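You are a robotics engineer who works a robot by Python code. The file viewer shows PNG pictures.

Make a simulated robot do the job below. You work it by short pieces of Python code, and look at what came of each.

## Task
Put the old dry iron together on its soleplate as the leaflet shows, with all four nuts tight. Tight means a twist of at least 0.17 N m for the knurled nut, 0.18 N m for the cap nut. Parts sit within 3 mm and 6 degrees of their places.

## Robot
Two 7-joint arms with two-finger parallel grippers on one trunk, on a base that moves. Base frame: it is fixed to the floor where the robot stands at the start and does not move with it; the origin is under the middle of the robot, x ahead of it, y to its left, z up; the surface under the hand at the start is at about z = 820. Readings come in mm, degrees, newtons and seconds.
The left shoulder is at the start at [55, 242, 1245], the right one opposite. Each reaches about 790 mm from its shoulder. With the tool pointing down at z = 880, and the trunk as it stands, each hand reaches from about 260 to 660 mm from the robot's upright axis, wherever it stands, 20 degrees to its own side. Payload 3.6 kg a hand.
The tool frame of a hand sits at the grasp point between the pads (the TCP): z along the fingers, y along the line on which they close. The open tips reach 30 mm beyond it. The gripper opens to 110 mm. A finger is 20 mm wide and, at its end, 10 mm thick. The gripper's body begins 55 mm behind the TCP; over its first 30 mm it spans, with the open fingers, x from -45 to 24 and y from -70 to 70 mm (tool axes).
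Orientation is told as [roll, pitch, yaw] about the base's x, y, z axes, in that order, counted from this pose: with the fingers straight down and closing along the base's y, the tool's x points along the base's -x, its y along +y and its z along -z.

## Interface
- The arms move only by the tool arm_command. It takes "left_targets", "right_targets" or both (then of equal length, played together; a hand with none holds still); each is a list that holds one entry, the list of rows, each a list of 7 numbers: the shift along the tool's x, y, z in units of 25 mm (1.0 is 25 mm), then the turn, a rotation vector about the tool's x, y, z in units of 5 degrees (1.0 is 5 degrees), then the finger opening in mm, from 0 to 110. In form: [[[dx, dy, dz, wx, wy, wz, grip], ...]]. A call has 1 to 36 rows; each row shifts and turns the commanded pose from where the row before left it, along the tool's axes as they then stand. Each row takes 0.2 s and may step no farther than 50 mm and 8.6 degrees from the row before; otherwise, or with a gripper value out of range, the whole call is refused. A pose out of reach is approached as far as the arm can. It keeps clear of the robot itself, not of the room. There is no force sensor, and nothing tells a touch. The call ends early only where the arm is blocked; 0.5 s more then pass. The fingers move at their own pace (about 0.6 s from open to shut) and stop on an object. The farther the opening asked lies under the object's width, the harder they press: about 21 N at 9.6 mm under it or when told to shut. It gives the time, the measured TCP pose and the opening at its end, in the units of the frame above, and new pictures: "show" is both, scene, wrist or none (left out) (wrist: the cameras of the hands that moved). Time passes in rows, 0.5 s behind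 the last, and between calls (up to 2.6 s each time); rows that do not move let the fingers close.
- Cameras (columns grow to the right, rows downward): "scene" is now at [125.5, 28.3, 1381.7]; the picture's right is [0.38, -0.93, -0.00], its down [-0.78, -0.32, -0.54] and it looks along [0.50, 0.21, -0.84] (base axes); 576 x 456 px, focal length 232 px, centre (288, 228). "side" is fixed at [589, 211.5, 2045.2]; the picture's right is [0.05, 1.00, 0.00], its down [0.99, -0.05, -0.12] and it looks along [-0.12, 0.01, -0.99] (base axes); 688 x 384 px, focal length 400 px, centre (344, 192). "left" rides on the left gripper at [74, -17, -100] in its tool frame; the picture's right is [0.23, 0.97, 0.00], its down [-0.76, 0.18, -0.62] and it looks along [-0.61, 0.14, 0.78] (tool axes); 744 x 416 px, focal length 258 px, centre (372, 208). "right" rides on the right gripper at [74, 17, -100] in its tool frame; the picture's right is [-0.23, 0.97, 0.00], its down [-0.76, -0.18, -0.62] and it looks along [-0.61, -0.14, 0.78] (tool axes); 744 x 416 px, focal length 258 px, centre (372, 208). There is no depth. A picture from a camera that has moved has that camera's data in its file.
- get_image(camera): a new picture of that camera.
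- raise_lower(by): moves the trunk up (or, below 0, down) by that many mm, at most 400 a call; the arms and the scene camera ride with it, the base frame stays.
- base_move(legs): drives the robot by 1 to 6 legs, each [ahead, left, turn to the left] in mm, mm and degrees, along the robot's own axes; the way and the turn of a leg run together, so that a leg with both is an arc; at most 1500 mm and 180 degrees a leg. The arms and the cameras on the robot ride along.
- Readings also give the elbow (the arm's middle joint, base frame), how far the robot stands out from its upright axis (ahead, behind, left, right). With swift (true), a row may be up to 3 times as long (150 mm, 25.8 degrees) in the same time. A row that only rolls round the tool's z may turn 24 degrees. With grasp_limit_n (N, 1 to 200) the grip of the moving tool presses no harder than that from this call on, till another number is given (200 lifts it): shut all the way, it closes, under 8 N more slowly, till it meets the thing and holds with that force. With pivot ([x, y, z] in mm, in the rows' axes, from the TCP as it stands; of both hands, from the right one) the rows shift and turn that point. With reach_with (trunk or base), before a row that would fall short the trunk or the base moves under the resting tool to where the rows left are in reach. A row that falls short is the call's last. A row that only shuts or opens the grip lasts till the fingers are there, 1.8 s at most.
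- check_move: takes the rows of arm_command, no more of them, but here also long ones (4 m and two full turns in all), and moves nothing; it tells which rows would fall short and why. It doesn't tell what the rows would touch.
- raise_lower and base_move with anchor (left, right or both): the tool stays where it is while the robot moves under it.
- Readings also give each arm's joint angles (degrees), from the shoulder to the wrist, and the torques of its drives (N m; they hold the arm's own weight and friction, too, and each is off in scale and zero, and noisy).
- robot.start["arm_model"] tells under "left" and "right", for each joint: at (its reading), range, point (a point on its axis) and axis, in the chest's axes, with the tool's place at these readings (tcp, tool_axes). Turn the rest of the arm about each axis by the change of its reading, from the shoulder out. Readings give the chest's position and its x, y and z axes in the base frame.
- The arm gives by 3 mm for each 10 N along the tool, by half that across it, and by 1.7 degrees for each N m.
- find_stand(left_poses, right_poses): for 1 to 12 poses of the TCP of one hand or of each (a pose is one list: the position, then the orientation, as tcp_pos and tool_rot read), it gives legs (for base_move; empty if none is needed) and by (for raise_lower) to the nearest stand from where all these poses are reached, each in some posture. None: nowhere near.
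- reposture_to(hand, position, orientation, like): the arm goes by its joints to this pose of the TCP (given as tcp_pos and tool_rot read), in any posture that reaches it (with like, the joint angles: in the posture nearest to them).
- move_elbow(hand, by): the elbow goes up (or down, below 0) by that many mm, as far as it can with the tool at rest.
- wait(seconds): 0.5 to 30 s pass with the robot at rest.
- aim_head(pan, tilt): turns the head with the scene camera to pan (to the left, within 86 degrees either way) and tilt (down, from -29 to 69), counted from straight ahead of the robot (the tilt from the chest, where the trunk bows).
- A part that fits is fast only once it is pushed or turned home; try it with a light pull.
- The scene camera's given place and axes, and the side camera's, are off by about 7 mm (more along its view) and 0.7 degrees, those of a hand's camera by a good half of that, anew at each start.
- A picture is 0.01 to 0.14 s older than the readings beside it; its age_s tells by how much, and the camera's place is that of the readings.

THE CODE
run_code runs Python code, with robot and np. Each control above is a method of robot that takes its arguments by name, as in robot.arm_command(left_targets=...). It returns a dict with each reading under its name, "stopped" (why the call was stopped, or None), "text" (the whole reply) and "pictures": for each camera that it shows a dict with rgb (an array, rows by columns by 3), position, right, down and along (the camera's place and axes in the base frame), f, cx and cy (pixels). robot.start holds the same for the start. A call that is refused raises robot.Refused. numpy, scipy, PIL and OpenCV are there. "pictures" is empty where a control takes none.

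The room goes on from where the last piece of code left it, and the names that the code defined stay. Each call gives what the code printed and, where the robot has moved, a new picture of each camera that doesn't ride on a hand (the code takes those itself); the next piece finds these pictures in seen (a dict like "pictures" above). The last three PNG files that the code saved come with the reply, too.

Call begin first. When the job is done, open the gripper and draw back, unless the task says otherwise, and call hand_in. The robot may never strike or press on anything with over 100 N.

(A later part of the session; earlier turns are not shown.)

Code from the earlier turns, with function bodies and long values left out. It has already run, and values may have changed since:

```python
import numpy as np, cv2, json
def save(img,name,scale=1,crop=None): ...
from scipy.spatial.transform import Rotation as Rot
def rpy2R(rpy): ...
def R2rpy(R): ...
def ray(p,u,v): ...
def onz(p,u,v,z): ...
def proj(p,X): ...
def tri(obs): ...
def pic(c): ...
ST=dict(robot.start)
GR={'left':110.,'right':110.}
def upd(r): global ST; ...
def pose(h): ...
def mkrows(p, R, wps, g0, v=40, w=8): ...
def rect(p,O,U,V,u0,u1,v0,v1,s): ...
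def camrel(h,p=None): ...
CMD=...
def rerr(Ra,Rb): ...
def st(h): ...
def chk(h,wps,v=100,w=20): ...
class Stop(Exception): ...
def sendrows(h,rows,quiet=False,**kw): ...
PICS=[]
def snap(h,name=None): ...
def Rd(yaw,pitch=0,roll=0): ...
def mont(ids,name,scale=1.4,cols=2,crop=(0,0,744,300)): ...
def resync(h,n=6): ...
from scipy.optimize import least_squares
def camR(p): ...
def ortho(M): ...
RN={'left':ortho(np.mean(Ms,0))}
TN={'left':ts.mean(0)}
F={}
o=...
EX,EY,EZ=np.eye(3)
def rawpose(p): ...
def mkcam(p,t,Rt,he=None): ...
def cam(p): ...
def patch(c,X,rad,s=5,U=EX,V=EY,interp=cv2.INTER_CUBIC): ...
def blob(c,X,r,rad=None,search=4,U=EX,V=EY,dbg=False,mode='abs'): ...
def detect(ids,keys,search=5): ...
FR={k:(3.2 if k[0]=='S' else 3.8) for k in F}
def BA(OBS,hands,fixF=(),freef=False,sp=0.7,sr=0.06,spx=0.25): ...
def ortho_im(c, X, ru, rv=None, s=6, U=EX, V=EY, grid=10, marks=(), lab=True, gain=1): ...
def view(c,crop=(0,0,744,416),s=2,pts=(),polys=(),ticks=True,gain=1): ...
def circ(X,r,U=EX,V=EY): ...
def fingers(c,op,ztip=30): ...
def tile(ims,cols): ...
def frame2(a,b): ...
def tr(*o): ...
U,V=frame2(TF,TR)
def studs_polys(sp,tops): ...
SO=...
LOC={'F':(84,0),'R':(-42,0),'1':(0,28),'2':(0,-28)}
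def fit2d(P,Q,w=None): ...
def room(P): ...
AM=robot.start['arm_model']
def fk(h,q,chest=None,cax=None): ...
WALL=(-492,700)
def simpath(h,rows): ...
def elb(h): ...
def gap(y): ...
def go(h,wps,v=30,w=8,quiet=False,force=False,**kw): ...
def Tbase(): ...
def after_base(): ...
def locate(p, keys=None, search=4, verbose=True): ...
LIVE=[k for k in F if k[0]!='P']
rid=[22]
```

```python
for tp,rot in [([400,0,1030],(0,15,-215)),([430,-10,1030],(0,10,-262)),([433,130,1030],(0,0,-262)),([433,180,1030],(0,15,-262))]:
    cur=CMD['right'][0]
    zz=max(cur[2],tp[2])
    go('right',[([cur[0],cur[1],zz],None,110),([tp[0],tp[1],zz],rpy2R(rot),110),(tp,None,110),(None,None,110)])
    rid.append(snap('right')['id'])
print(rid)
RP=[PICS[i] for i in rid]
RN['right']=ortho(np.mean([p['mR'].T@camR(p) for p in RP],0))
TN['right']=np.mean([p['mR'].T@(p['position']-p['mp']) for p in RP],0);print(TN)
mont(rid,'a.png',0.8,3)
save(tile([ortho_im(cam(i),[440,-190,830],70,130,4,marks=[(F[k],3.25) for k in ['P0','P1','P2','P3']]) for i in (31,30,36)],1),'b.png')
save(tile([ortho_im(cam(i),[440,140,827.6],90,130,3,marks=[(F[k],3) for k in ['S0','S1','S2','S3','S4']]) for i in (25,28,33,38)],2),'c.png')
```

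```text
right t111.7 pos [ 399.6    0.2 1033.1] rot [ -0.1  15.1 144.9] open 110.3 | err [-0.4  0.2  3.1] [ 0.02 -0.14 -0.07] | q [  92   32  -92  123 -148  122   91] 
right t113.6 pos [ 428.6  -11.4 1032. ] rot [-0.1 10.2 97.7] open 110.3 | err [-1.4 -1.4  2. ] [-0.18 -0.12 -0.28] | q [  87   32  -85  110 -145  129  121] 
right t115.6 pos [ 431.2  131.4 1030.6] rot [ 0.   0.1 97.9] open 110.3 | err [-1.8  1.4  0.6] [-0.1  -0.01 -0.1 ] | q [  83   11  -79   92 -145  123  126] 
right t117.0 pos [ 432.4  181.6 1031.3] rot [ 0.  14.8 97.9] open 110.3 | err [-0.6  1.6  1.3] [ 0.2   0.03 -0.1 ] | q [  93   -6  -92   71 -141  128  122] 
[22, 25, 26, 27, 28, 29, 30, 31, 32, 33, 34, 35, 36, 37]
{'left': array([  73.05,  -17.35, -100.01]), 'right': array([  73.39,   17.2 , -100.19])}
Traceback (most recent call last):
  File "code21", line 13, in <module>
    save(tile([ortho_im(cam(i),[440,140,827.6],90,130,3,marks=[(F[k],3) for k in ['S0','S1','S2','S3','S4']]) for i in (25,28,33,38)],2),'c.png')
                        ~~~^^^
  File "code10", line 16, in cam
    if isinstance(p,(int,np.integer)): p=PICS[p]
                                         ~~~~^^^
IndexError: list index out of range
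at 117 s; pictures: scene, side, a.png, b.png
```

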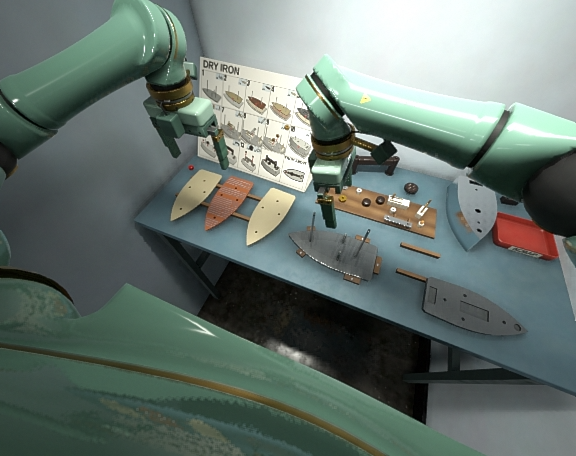

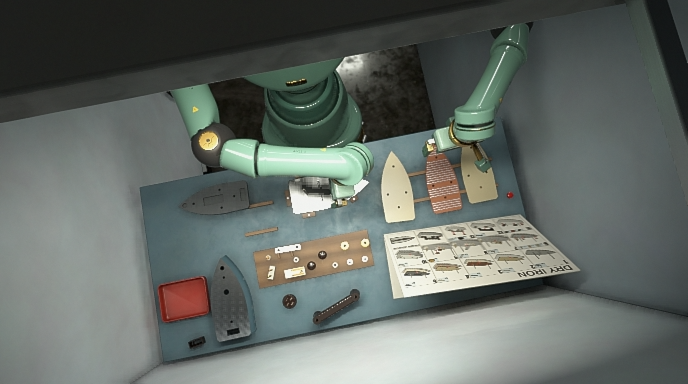

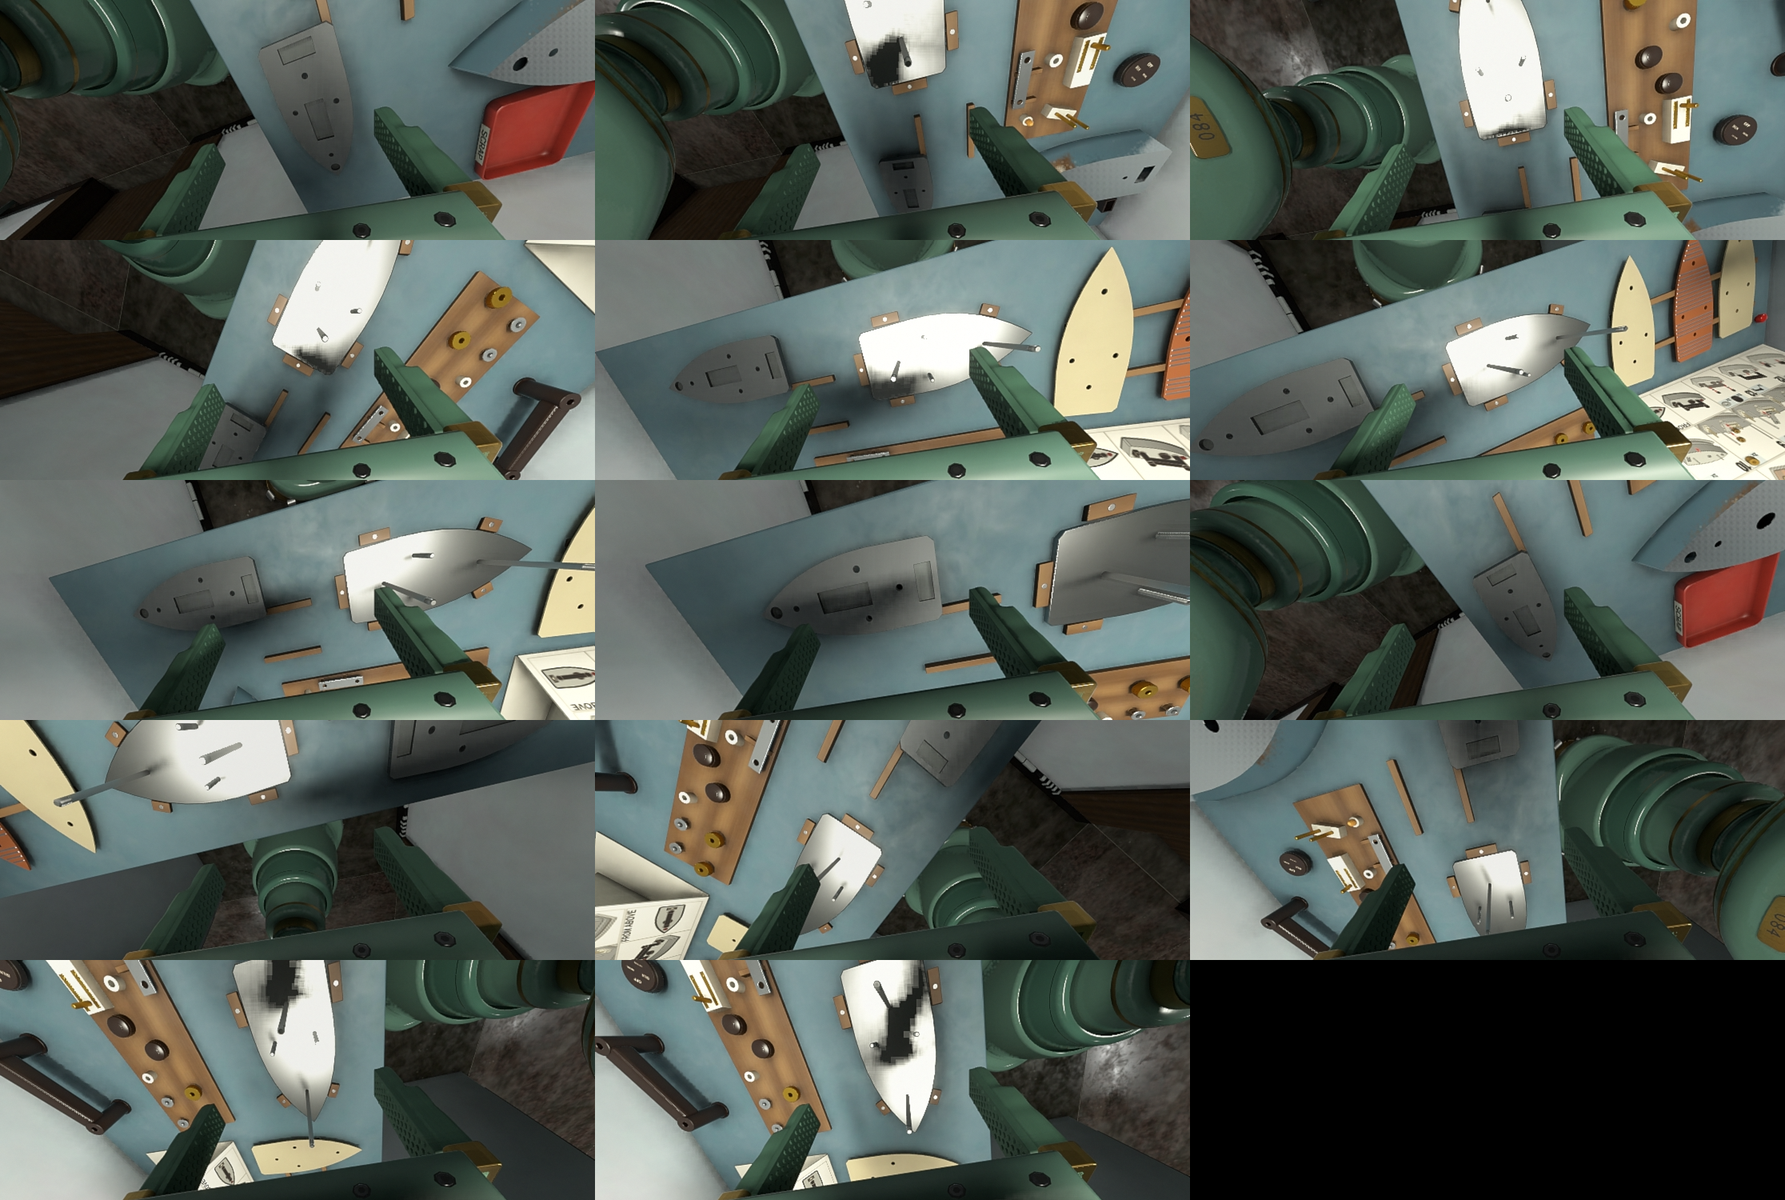

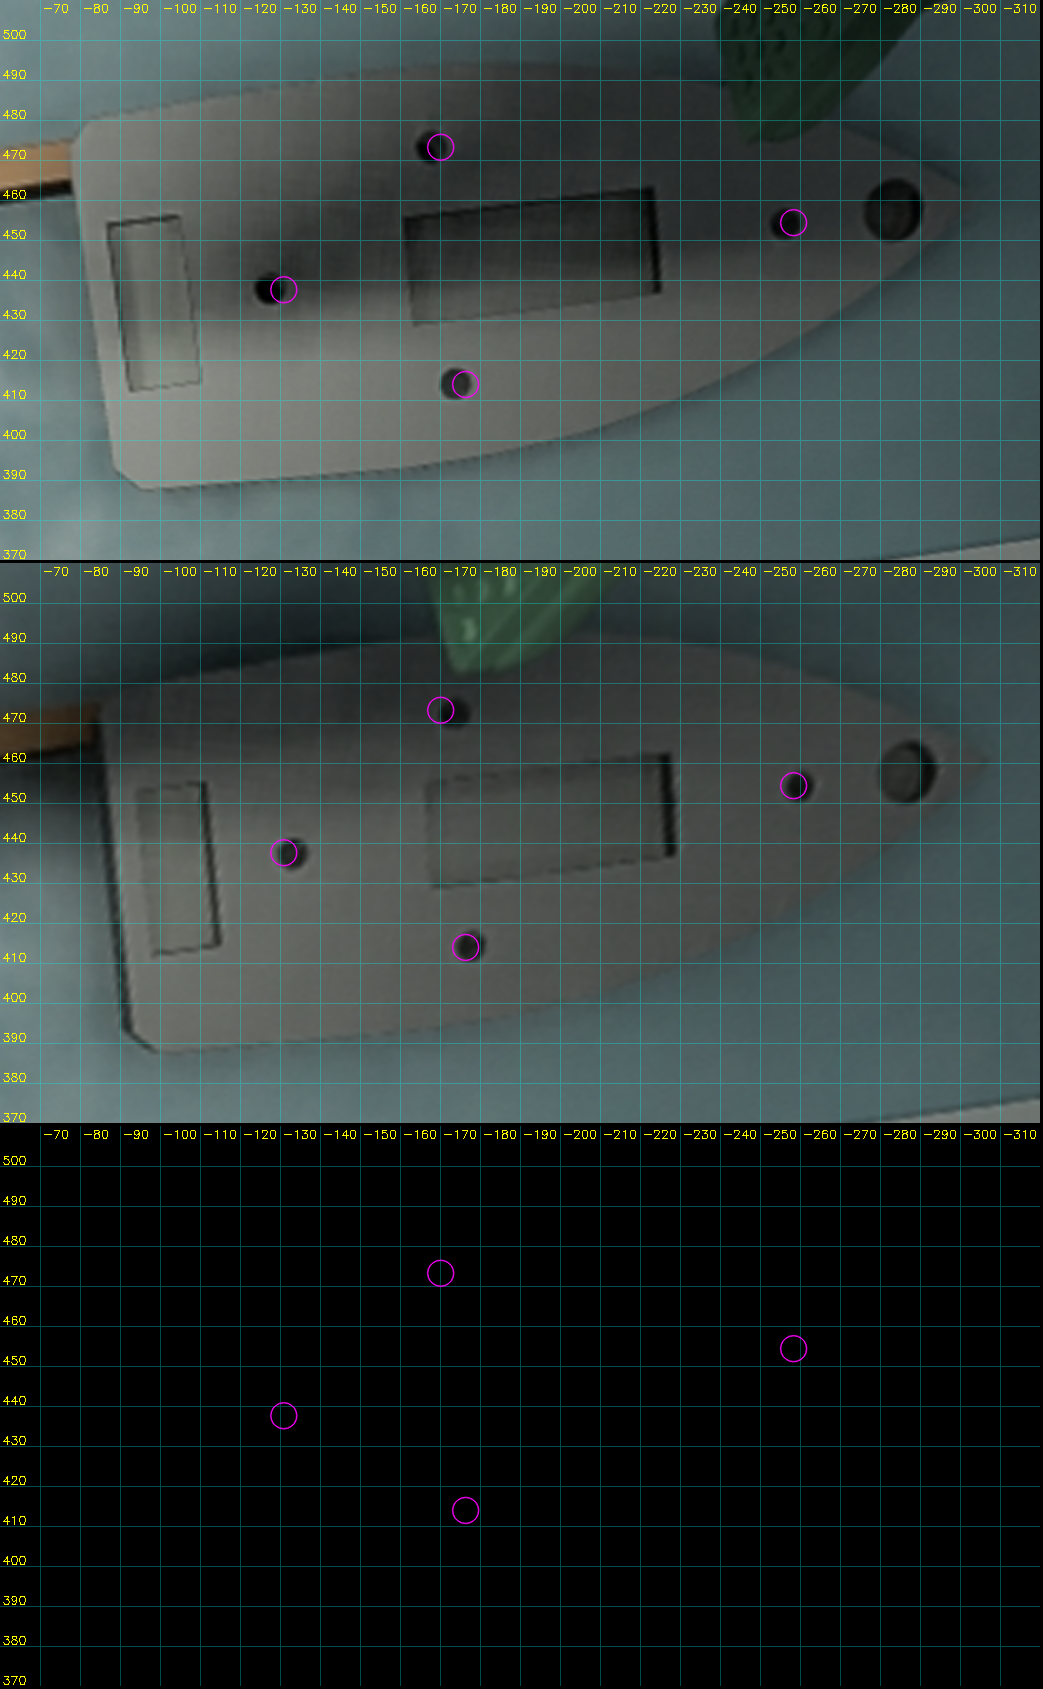

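```python
OL=detect(list(range(20))+[23,24],LIVE,3)
OR=detect(rid,LIVE,8); print(len(OR))
s=BA(OR,['right'],fixF=list(F))
OR=detect(rid,LIVE,4); print(len(OR))
s=BA(OR,['right'],fixF=list(F))
for k in ['P0','P1','P2','P3']:
    FR[k]=3.4; F[k][2]=830
    ob=[]
    for i in rid:
        b=blob(cam(i),F[k],3.6,search=8,mode='dark')
        if b: ob.append((cam(i),*b[0]))
    X,e=tri(ob); print(k,len(ob),X,np.abs(e).max()); F[k]=X
OR=detect(rid,F,3); OL=detect(list(range(20))+[23,24],F,3); print(len(OR),len(OL))
s=BA(OL+OR,['left','right'])
for k in F: print(k,F[k],len([o for o in OL+OR if o[1]==k]),np.median([o[3] for o in OL+OR if o[1]==k]))
T={k:tr(*o) for k,o in SO.items()}
IO,IY,e=fit2d([LOC[k] for k in LOC],[T[k] for k in LOC]);print(IO,IY,e)
ims=[]
for i in [25,26,27,28,29,33,36,37]:
    c=cam(i)
    for k in T:
        P=T[k];uv=proj(c,P)
        if 0<uv[0]<744 and 0<uv[1]<300: ims.append(view(c,(uv[0]-12,uv[1]-12,uv[0]+12,uv[1]+12),9,polys=[circ(P,2)]))
        else: ims.append(np.zeros((200,200,3),np.uint8))
save(tile(ims,8),'a.png')
c=cam(31)
save(view(c,(170,120,570,300),4,polys=fingers(c,110.3),gain=1.6),'b.png')
```

```text
48
px rms 0.12269898193539057 pose corr [0.39 0.44 0.31 0.01 0.01 0.01]
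right [0.2  1.64 3.21 0.   0.47 0.17 0.  ] sd [0.5  0.45 0.4  0.09 0.06 0.04 0.01]
65
px rms 0.12517001559298474 pose corr [0.41 0.42 0.35 0.02 0.01 0.02]
right [ 0.19  1.57  3.28 -0.    0.48  0.16  0.  ] sd [0.42 0.34 0.32 0.07 0.04 0.03 0.01]
P0 6 [ 451.   -249.11  833.8 ] 0.8
P1 9 [ 412.41 -169.65  833.72] 0.9
P2 8 [ 467.52 -162.55  839.7 ] 1.0
P3 9 [ 434.3  -124.6   838.18] 1.0
98 202
px rms 0.07209644251651179 pose corr [0.42 0.4  0.35 0.02 0.01 0.03]
left [ 3.25  0.6   6.89 -0.03  0.1   0.28  0.  ] sd [0.31 0.21 0.75 0.05 0.03 0.04 0.01]
right [ 0.29  1.89  3.26 -0.02  0.44  0.22 -0.  ] sd [0.39 0.28 0.77 0.07 0.04 0.04 0.01]
A0 [367.19 364.61 834.55] 21 3.1775445850136923
A1 [452.69 342.11 834.64] 25 3.1915382432114616
A2 [449.1  397.9  834.53] 20 3.178544755334629
A3 [492.72 372.72 834.61] 21 3.1086794856562303
B0 [346.1  497.69 835.29] 15 3.2781308328931553
B1 [433.07 481.69 835.41] 15 3.3205804398337513
B2 [425.24 537.1  835.34] 11 3.2606058023837545
B3 [470.67 515.2  835.5 ] 9 3.179547449747714
C0 [320.57 607.7  834.01] 11 3.114817062185505
C1 [407.67 592.07 834.14] 12 3.094308395264046
C2 [399.59 647.38 834.16] 10 3.057042504037148
C3 [445.16 625.94 834.3 ] 10 3.4252869441340428
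S0 [377.37  81.13 828.39] 18 2.8577836275142
S1 [447.45  38.08 828.37] 12 2.786756130362452
S2 [377.04 226.82 828.48] 19 2.8209479177387813
S3 [460.65 238.99 828.4 ] 20 2.7291213025370356
S4 [502.21  99.34 828.  ] 12 2.7408195368437154
P0 [ 450.56 -248.38  834.27] 6 3.3838297952949845
P1 [ 411.91 -168.98  834.02] 10 3.3234151017985107
P2 [ 467.   -161.84  840.22] 10 3.3878998216852656
P3 [ 433.9  -123.9   838.55] 13 3.5016134589356973
[420.75 221.19 958.48] res 0.6
[438.31  97.06 958.53] res 0.4
[405.53 134.16 874.85] res 0.4
[460.58 142.44 874.67] res 0.5
[432.79 138.32] 98.20064172989942 [[-0.06 -0.27]
 [-0.47  0.31]
 [ 0.45 -0.16]
 [ 0.08  0.12]]
at 117 s; pictures: a.png, b.png
```

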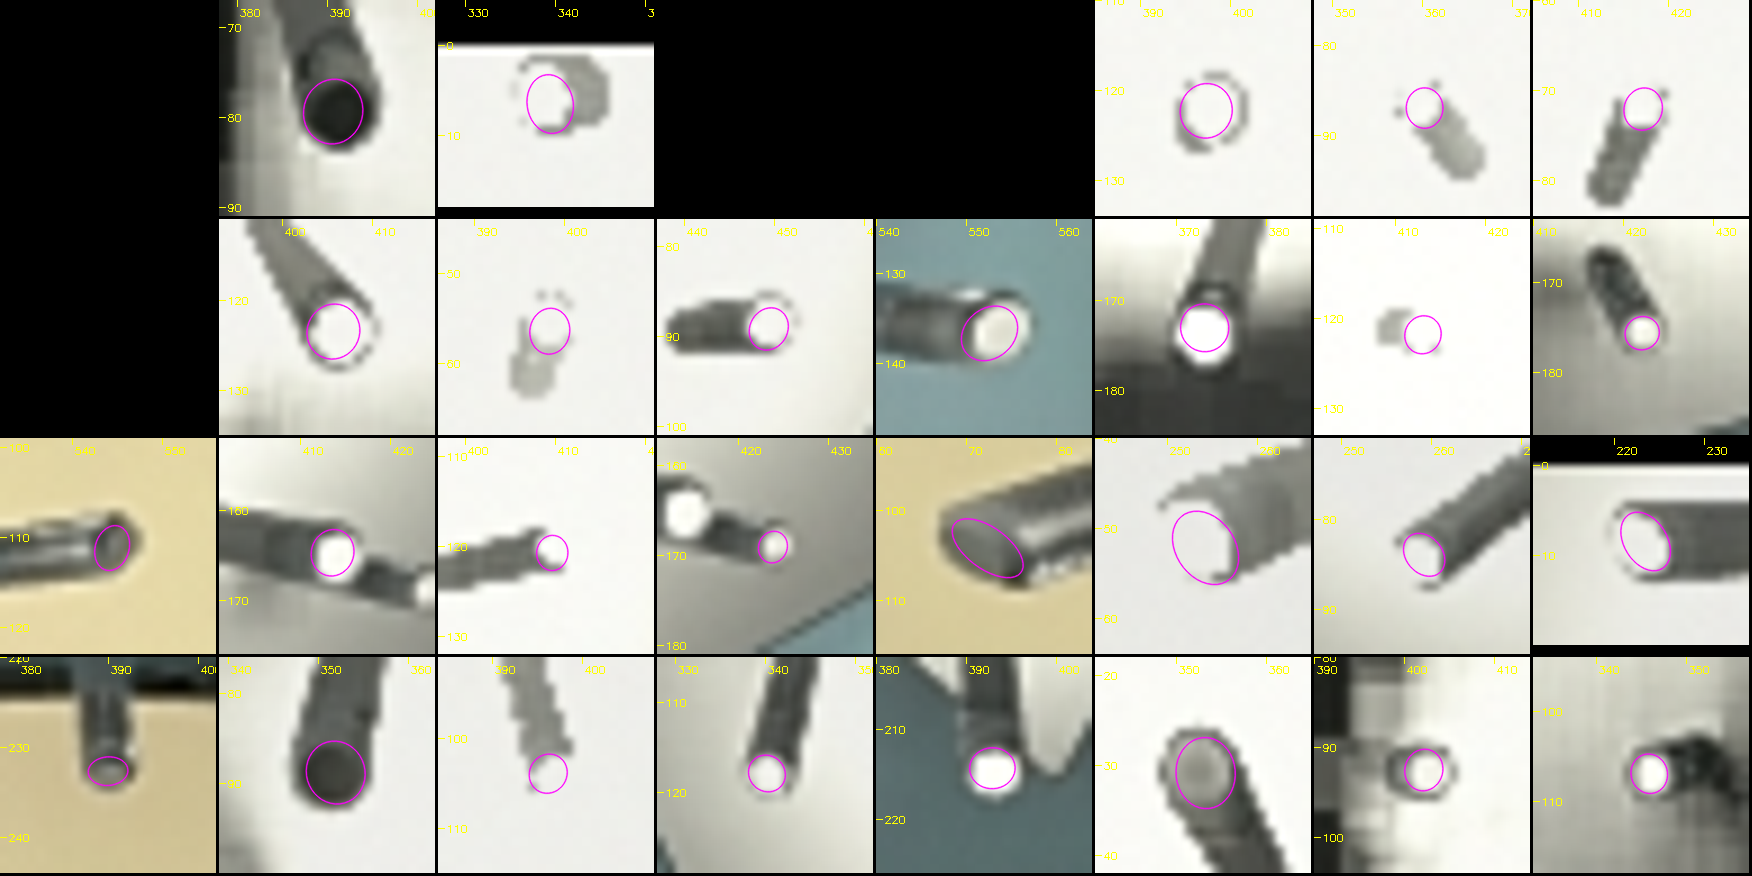

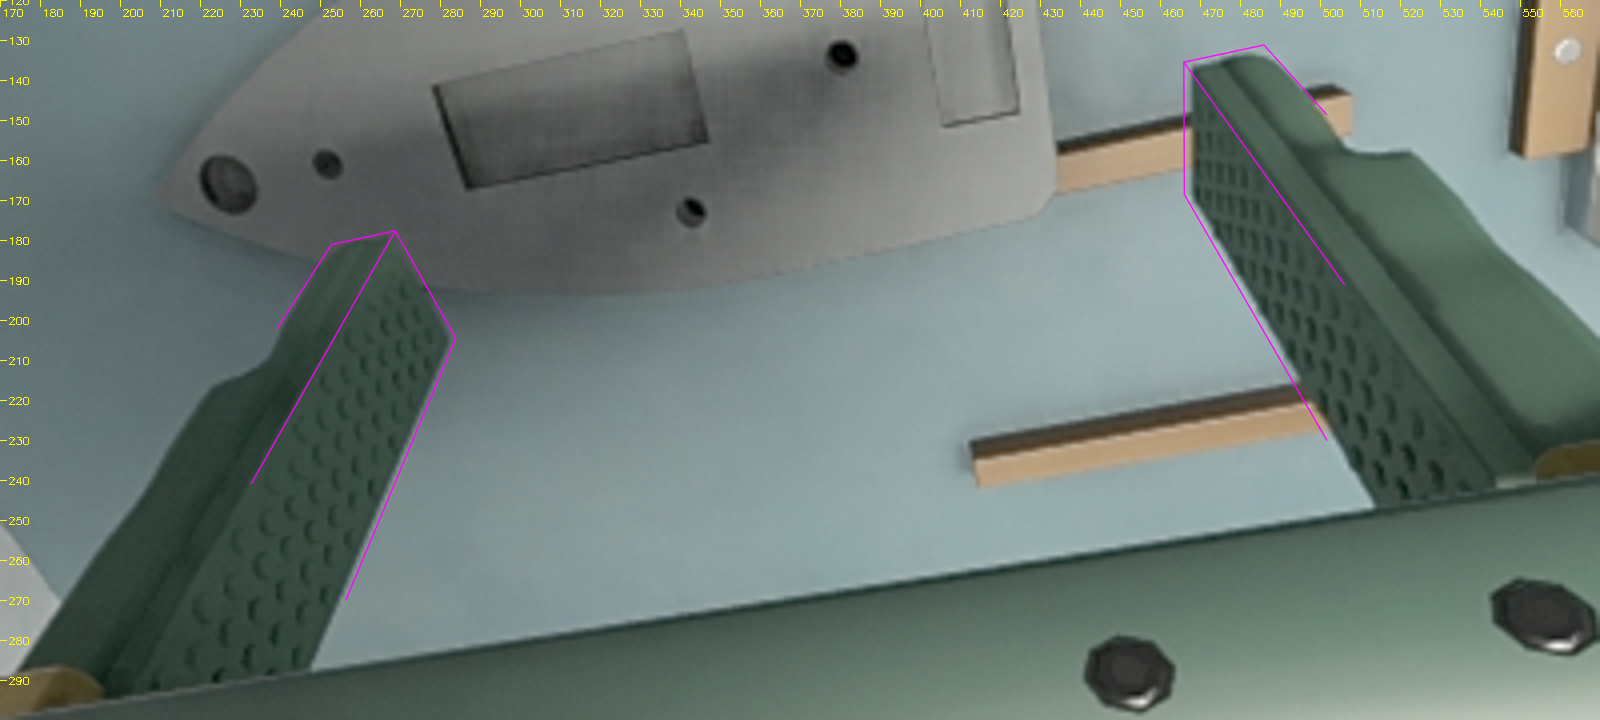

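```python
IO=np.array([432.85,138.35]);IY=98.22
IU=np.array([np.cos(np.radians(IY)),np.sin(np.radians(IY)),0]);IV=np.cross(EZ,IU)
def iron(u,v,z): return np.array([IO[0],IO[1],0])+u*IU+v*IV+EZ*z
def toiron(P): d=np.array(P)-iron(0,0,0); return np.array([d@IU,d@IV,d[2]])
def fix(h,keys=None,verbose=True):
    p=snap(h); c=locate(p,keys,verbose=verbose); CMD[h]=[p['pose'][0].copy(),p['pose'][1].copy()]; return c
def servo(h,P,R,g=None,tol=0.3,n=3,keys=None,v=20,verbose=False):
    for i in range(n):
        go(h,[(P,R,g,v),(None,None,g)],quiet=True)
        c=fix(h,keys,verbose)
        e=CMD[h][0]-P; er=rerr(CMD[h][1],R); print('   servo',c['id'],e,er)
        if np.linalg.norm(e[:2])<tol and abs(e[2])<2*tol and np.abs(er).max()<0.15: break
    return c
go('right',[([433,100,1060],Rd(-200),110),([440,-40,1060],Rd(-100),110),([440,-100,1030],rpy2R([15,10,8]),110)])
def sheetframe(k):
    o,th,e=fit2d([(84,0),(0,28),(0,-28),(-42,0)],[F[k+'0'],F[k+'1'],F[k+'2'],F[k+'3']])
    U=np.array([np.cos(np.radians(th)),np.sin(np.radians(th)),0])
    return np.array([*o,np.mean([F[k+str(i)][2] for i in range(4)])]),th,U,np.abs(e).max()
for k in 'ABC': print(k,sheetframe(k))
o,th,U,_=sheetframe('A')
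G=o-3*U;G[2]=859
r=chk('left',[(G+[0,0,100],Rd(th),110),(G,None,110),([G[0],G[1],1020],None,110),(iron(-3,0,1020),Rd(IY),110),(iron(-3,0,862),None,110)])
rows,*_=mkrows(*CMD['left'],[(G+[0,0,100],Rd(th),110),(G,None,110),([G[0],G[1],1020],None,110),(iron(-3,0,1020),Rd(IY),110),(iron(-3,0,862),None,110)],110,50,10)
for q,e in simpath('left',rows)[::2]: print(q.round(),e.round())
save(tile([ortho_im(cam(i),sheetframe(k)[0],110,70,4,sheetframe(k)[2],np.cross(EZ,sheetframe(k)[2])) for k,i in (('A',2),('B',1),('C',0))],3),'a.png')
```

```text
Traceback (most recent call last):
  File "code23", line 15, in <module>
    go('right',[([433,100,1060],Rd(-200),110),([440,-40,1060],Rd(-100),110),([440,-100,1030],rpy2R([15,10,8]),110)])
    ~~^^^^^^^^^^^^^^^^^^^^^^^^^^^^^^^^^^^^^^^^^^^^^^^^^^^^^^^^^^^^^^^^^^^^^^^^^^^^^^^^^^^^^^^^^^^^^^^^^^^^^^^^^^^^^^
  File "code18", line 20, in go
    if gmin<80 and gmin<gap(elb(h)[1])-4 and not force: raise Stop(f'elbow would be {gmin:.0f} from the wall')
                                                        ^^^^^^^^^^^^^^^^^^^^^^^^^^^^^^^^^^^^^^^^^^^^^^^^^^^^^^
Stop: elbow would be 80 from the wall
at 117 s; pictures: none, as the robot has not moved
```

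```python
go('right',[([433,100,1060],Rd(-200),110),([460,-30,1060],Rd(-100),110),([470,-100,1050],rpy2R([0,0,8]),110)]);print(elb('right'))
def sheetframe(k):
    o,th,e=fit2d([(84,0),(0,28),(0,-28),(-42,0)],[F[k+'0'],F[k+'1'],F[k+'2'],F[k+'3']])
    U=np.array([np.cos(np.radians(th)),np.sin(np.radians(th)),0])
    return np.array([*o,np.mean([F[k+str(i)][2] for i in range(4)])]),th,U,np.abs(e).max()
for k in 'ABC': print(k,sheetframe(k))
o,th,U,_=sheetframe('A')
G=o-3*U;G[2]=859
path=[(G+[0,0,100],Rd(th),110),(G,None,110),([G[0],G[1],1020],None,110),(iron(-3,0,1020),Rd(IY),110),(iron(-3,0,862),None,110)]
r=chk('left',path)
rows,*_=mkrows(*CMD['left'],path,110,50,10)
for q,e in simpath('left',rows)[::2]: print(q.round(),e.round())
save(tile([ortho_im(cam(i),sheetframe(k)[0],110,70,4,sheetframe(k)[2],np.cross(EZ,sheetframe(k)[2])) for k,i in (('A',2),('B',1),('C',0))],3),'a.png')
```

```text
right t124.5 pos [ 469.4 -102.2 1053.4] rot [ 0.2 -0.1  8. ] open 110.3 | err [-0.6 -2.2  3.4] [ 0.21 -0.07  0.  ] | q [ 115   48 -115  109 -108   90 -150] 
[ 273.91 -386.22 1308.4 ]
A (array([450.9 , 370.01, 834.58]), np.float64(-176.30620095368843), array([-1.  , -0.06,  0.  ]), np.float64(0.10930190275803398))
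B (array([429.17, 509.38, 835.39]), np.float64(-171.98951435139375), array([-0.99, -0.14,  0.  ]), np.float64(0.1141005020597845))
C (array([403.64, 619.79, 834.15]), np.float64(-171.69359942288594), array([-0.99, -0.14,  0.  ]), np.float64(0.12001986211487292))
every row is in reach
[  63.   58.  -51.  109.  126. -133.  -86.] [ 223.  565. 1162.]
[  60.   43.  -52.  100.  114. -131.  -90.] [ 264.  510. 1117.]
[  51.   33.  -49.   89.   96. -124. -102.] [ 267.  464. 1068.]
[  50.   32.  -48.   88.   94. -123. -103.] [ 263.  460. 1061.]
[  59.   36.  -50.   94.  112. -135.  -90.] [ 283.  476. 1103.]
[  66.   35.  -54.   97.  121. -141.  -89.] [ 300.  469. 1126.]
[  66.   28.  -55.   98.  123. -145.  -98.] [ 314.  438. 1118.]
[  66.   21.  -56.   97.  124. -149. -109.] [ 325.  400. 1110.]
[  65.   13.  -57.   95.  124. -153. -120.] [ 332.  357. 1103.]
[  64.    4.  -57.   91.  124. -159. -132.] [ 332.  309. 1096.]
[  45.   -4.  -43.   87.   99. -163. -146.] [ 269.  268. 1019.]
[  37.   -7.  -39.   79.   67. -137. -176.] [235. 256. 994.]
at 124 s; pictures: scene, side, a.png
```

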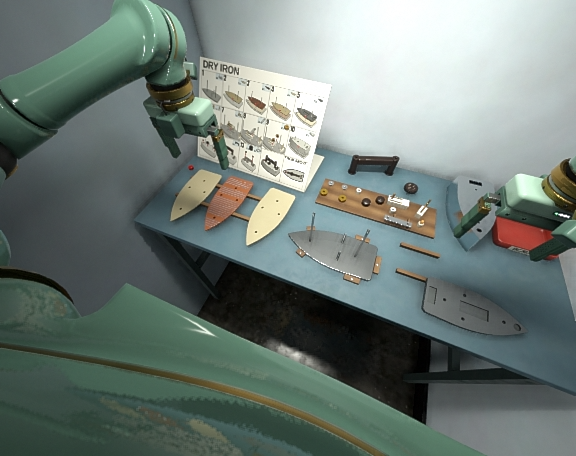

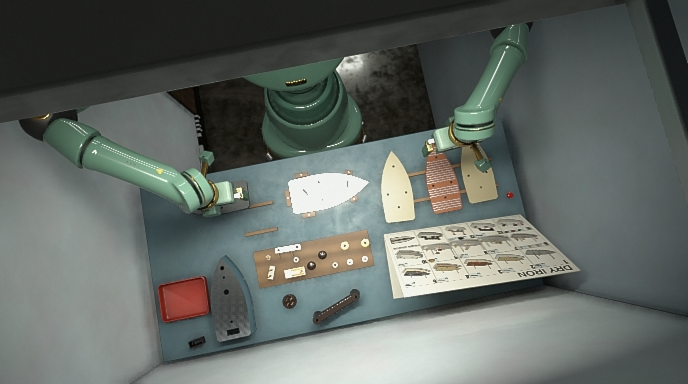

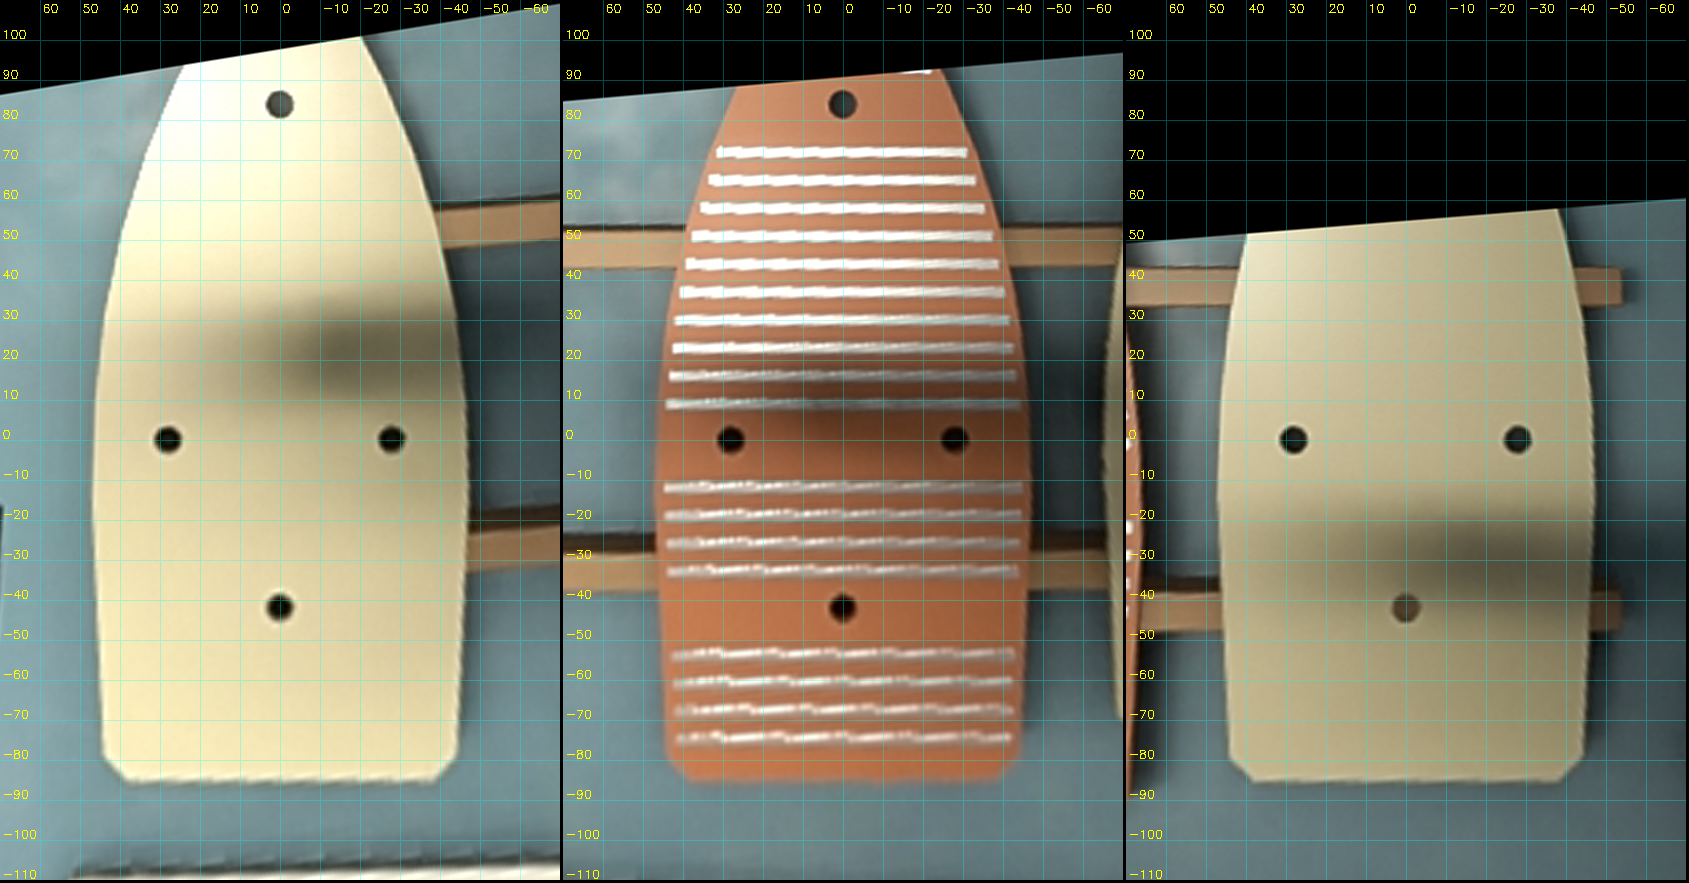

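```python
r=upd(robot.move_elbow(hand='left',by=70)); st('left'); print(elb('left'))
go('left',[([420,300,1050],Rd(-200),110),(iron(-3,0,1020),Rd(IY),110)]); print(elb('left'))
c=servo('left',iron(-3,0,1020),Rd(IY),verbose=True)
ids=[c['id']]
for z in (990,960,930,900,875):
    go('left',[(iron(-3,0,z),Rd(IY),110,8),(None,None,110)])
    p=snap('left'); c=locate(p); ids.append(p['id']); print('   ->',toiron(p['pose'][0]),rerr(p['pose'][1],Rd(IY)),elb('left'))
mont(ids,'a.png',1.2,2)
save(view(pic('right'),(300,0,744,300),3),'b.png')
```

```text
left t125.8 pos [ 361.2  479.5 1069.2] rot [   0.1    0.3 -168.1] open 110.1 | err [ 1.2 -0.5 -0.8] [0.1  0.02 0.  ] | q [  96   70  -89  112  127 -111  -98] 
[ 194.23  594.88 1252.3 ]
left t129.3 pos [ 435.2  134.  1018.4] rot [ 0.2 -0.3 98.5] open 110.1 | err [ 1.92 -1.38 -1.6 ] [0.27 0.24 0.28] | q [  86   12  -84   91  119 -115 -153] 
[ 365.15  344.34 1194.7 ]
  pic 38 feats ['A0', 'A1', 'A2', 'A3', 'S0', 'S2', 'S3', 'S4'] corr [-1.09  0.46  0.08 -0.03  0.03 -0.01] rms 0.07 | tool [ 434.95  133.88 1017.9 ] [ 0.21 -0.12 98.59] vs cmd [ 1.67 -1.5  -2.1 ]
   servo 38 [ 1.67 -1.5  -2.1 ] [0.08 0.23 0.37]
  pic 39 feats ['A0', 'A1', 'A2', 'A3', 'S0', 'S2', 'S3', 'S4'] corr [ 0.15  1.1   0.07  0.04  0.   -0.01] rms 0.04 | tool [ 433.33  135.05 1019.75] [-0.27 -0.24 98.08] vs cmd [ 0.05 -0.33 -0.25]
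   servo 39 [ 0.05 -0.33 -0.25] [ 0.27 -0.24 -0.14]
  pic 40 feats ['A0', 'A1', 'A2', 'A3', 'S0', 'S2', 'S3', 'S4'] corr [ 0.01  1.05  0.08  0.   -0.01 -0.01] rms 0.06 | tool [ 433.03  135.99 1020.14] [ 0.07  0.39 98.12] vs cmd [-0.25  0.6   0.14]
   servo 40 [-0.25  0.6   0.14] [-0.39  0.02 -0.1 ]
left t132.2 pos [432.  135.7 991.2] rot [ 0.  -0.2 98.1] open 110.1 | err [-1.28  0.32  1.2 ] [ 0.2   0.03 -0.12] | q [  82   12  -85   91  114 -113 -155] 
  pic 41 feats ['A0', 'A1', 'A2', 'A3', 'S0', 'S2', 'S4'] corr [ 0.06  1.33 -0.8  -0.01 -0.01  0.01] rms 0.06 | tool [433.01 136.41 990.71] [-0.01 -0.08 98.1 ] vs cmd [-0.26  1.03  0.71]
   -> [ -1.95   0.11 990.71] [ 0.09  0.   -0.12] [ 361.11  349.97 1175.5 ]
left t133.4 pos [433.6 136.3 961.2] rot [ 0.  -0.3 98.1] open 110.1 | err [0.32 0.92 1.2 ] [ 0.3   0.04 -0.12] | q [  78   12  -85   89  109 -111 -157] 
  pic 42 feats ['A1', 'A3', 'S0', 'S2', 'S3', 'S4'] corr [-1.2   0.33 -0.63 -0.06  0.02 -0.02] rms 0.08 | tool [433.52 135.95 960.11] [ 0.05 -0.16 98.08] vs cmd [0.24 0.57 0.11]
   -> [ -2.47  -0.32 960.11] [ 0.15  0.07 -0.14] [ 351.89  349.79 1154.7 ]
left t134.4 pos [432.9 136.2 931.3] rot [ 0.  -0.3 98.1] open 110.1 | err [-0.38  0.82  1.3 ] [ 0.3   0.04 -0.12] | q [  75   11  -86   87  104 -109 -160] 
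  pic 43 feats ['S0', 'S2', 'S3', 'S4'] corr [-0.57  0.49 -0.91 -0.01  0.   -0.07] rms 0.11 | tool [432.7  135.94 930.24] [ 0.06 -0.21 98.13] vs cmd [-0.58  0.56  0.24]
   -> [ -2.37   0.49 930.24] [ 0.2   0.09 -0.09] [ 349.07  346.35 1135.6 ]
left t135.7 pos [434.2 136.2 899.5] rot [ 0.  -0.2 98.1] open 110.1 | err [ 0.92  0.82 -0.5 ] [ 0.2   0.03 -0.12] | q [  71   11  -86   84   99 -106 -163] 
  pic 44 feats ['S0', 'S4'] corr [-1.14  0.6  -0.67  0.01  0.01  0.01] rms 0.03 | tool [433.22 135.93 900.09] [ 0.04 -0.17 98.11] vs cmd [-0.06  0.55  0.09]
   -> [ -2.45  -0.02 900.09] [ 0.17  0.06 -0.11] [ 341.24  340.41 1115.1 ]
left t136.8 pos [433.4 135.4 875.6] rot [ 0.  -0.3 98.1] open 110.1 | err [0.12 0.02 0.6 ] [ 0.3   0.04 -0.12] | q [  68   10  -86   82   96 -103 -166] 
  pic 45 feats ['S0', 'S4'] corr [-0.04  1.15 -0.45  0.01  0.   -0.02] rms 0.03 | tool [433.53 135.91 875.03] [ 0.04 -0.21 98.06] vs cmd [0.25 0.53 0.03]
   -> [ -2.51  -0.32 875.03] [ 0.2   0.07 -0.16] [ 334.59  337.73 1101.5 ]
at 137 s; pictures: scene, side, a.png, b.png
```

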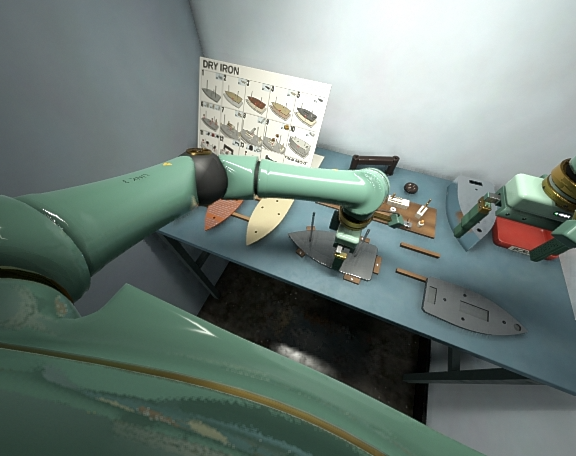

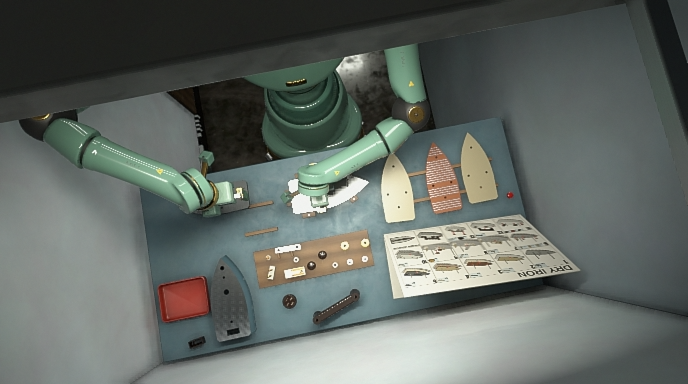

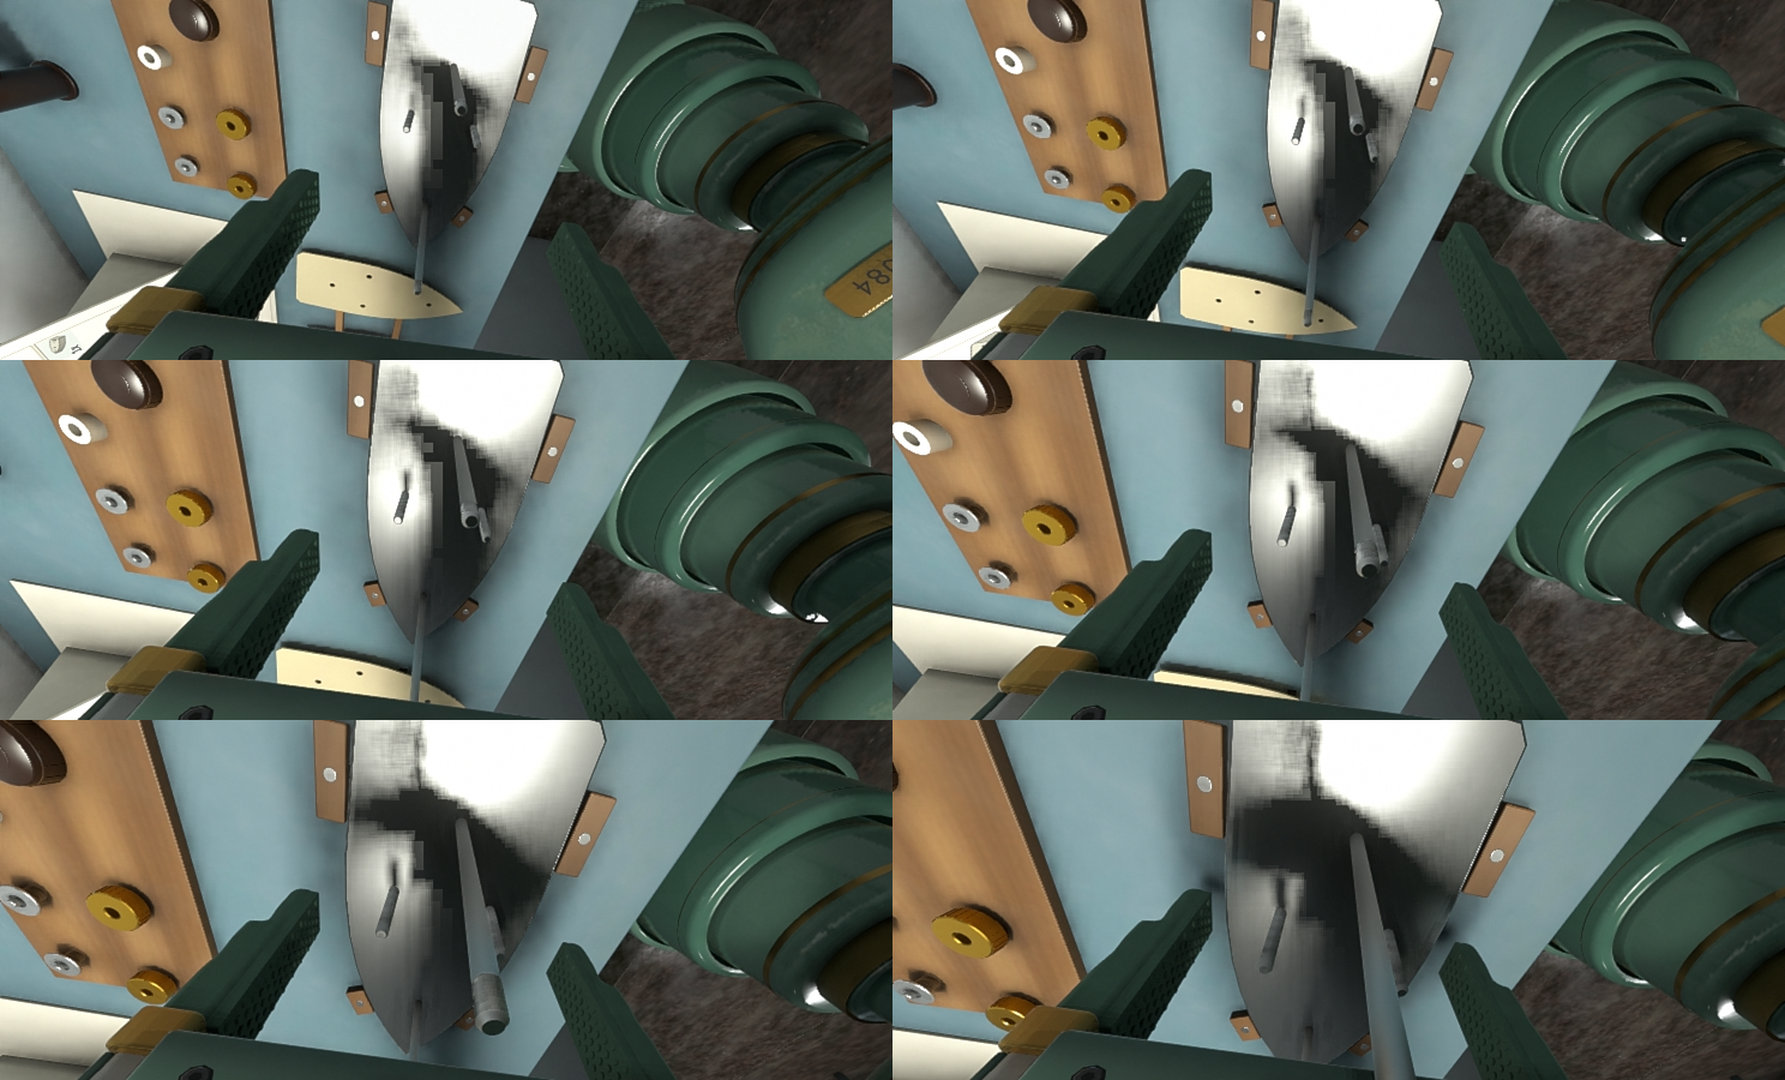

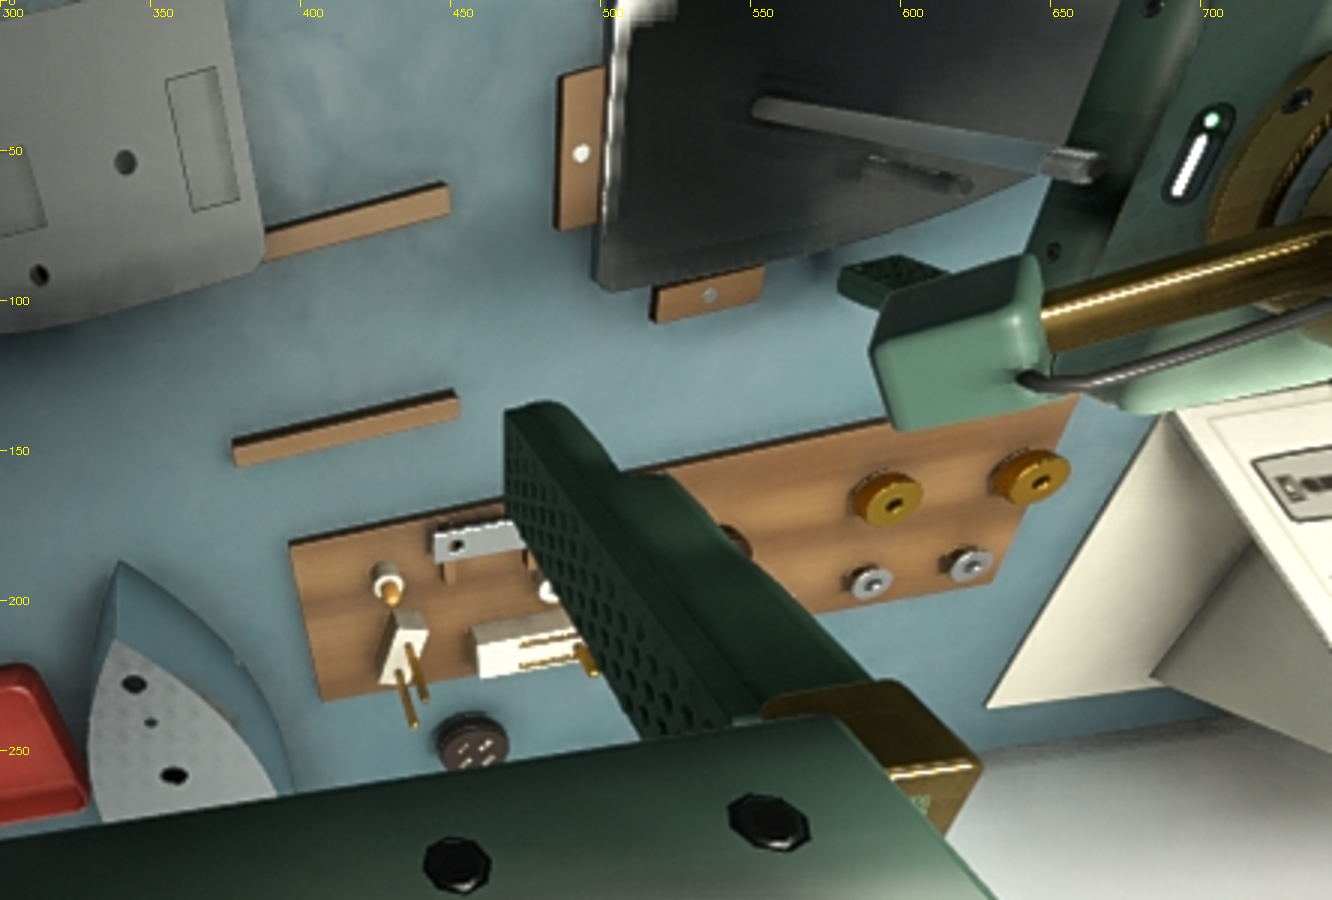

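```python
def cyl(c,P,r,z0,z1):
    P=np.array(P,float);a=P.copy();a[2]=z0;b=P.copy();b[2]=z1
    d=a-c['position'];d[2]=0;d/=np.linalg.norm(d);n=np.cross(EZ,d)
    return [circ(a,r),circ(b,r),np.array([a+n*r,b+n*r]),np.array([a-n*r,b-n*r])]
STUD={'F':(84,0,958.5),'R':(-42,0,958.5),'1':(0,28,874.7),'2':(0,-28,874.7)}
def studs(c,z0=832,keys='FR12',r=2.5):
    out=[]
    for k in keys: P=iron(*STUD[k]); out+=cyl(c,P,r,z0,P[2])
    return out
save(tile([view(cam(i),(290,60,450,290),4.5,polys=studs(cam(i)),gain=1.4) for i in (41,44)],2),'a.png')
go('left',[(iron(-3,0,1020),None,110,15)])
o,th,U,_=sheetframe('A');G=o-3*U;G[2]=859
go('left',[([430,280,1020],Rd(-200),110),([G[0],G[1],1000],Rd(th),110),(G+[0,0,40],None,110)])
c=servo('left',G+[0,0,40],Rd(th),tol=0.5,n=2)
c=servo('left',G,Rd(th),tol=0.5,n=2,v=10)
save(view(c,(150,0,600,300),3,polys=fingers(c,110)),'b.png')
```

```text
left t139.2 pos [ 433.1  135.2 1021.5] rot [ 0.  -0.2 98.1] open 110.1 | err [-0.18 -0.18  1.5 ] [ 0.2   0.03 -0.12] | q [  86   12  -84   92  119 -116 -152] 
left t142.9 pos [452.5 372.2 901.7] rot [  -0.2   -0.2 -176.4] open 110.1 | err [-1.4   1.99  2.7 ] [ 0.19  0.21 -0.09] | q [  77   41  -90   89  103  -92 -108] 
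   servo 46 [-0.89  0.13  2.6 ] [ 0.04 -0.   -0.02]
   servo 47 [-0.17  0.09  0.05] [ 0.1  -0.03 -0.04]
   servo 48 [ 0.77 -1.26  0.6 ] [ 0.03  0.02 -0.03]
   servo 49 [ 0.45  0.81 -0.57] [ 0.08  0.02 -0.04]
at 146 s; pictures: scene, side, a.png, b.png
```

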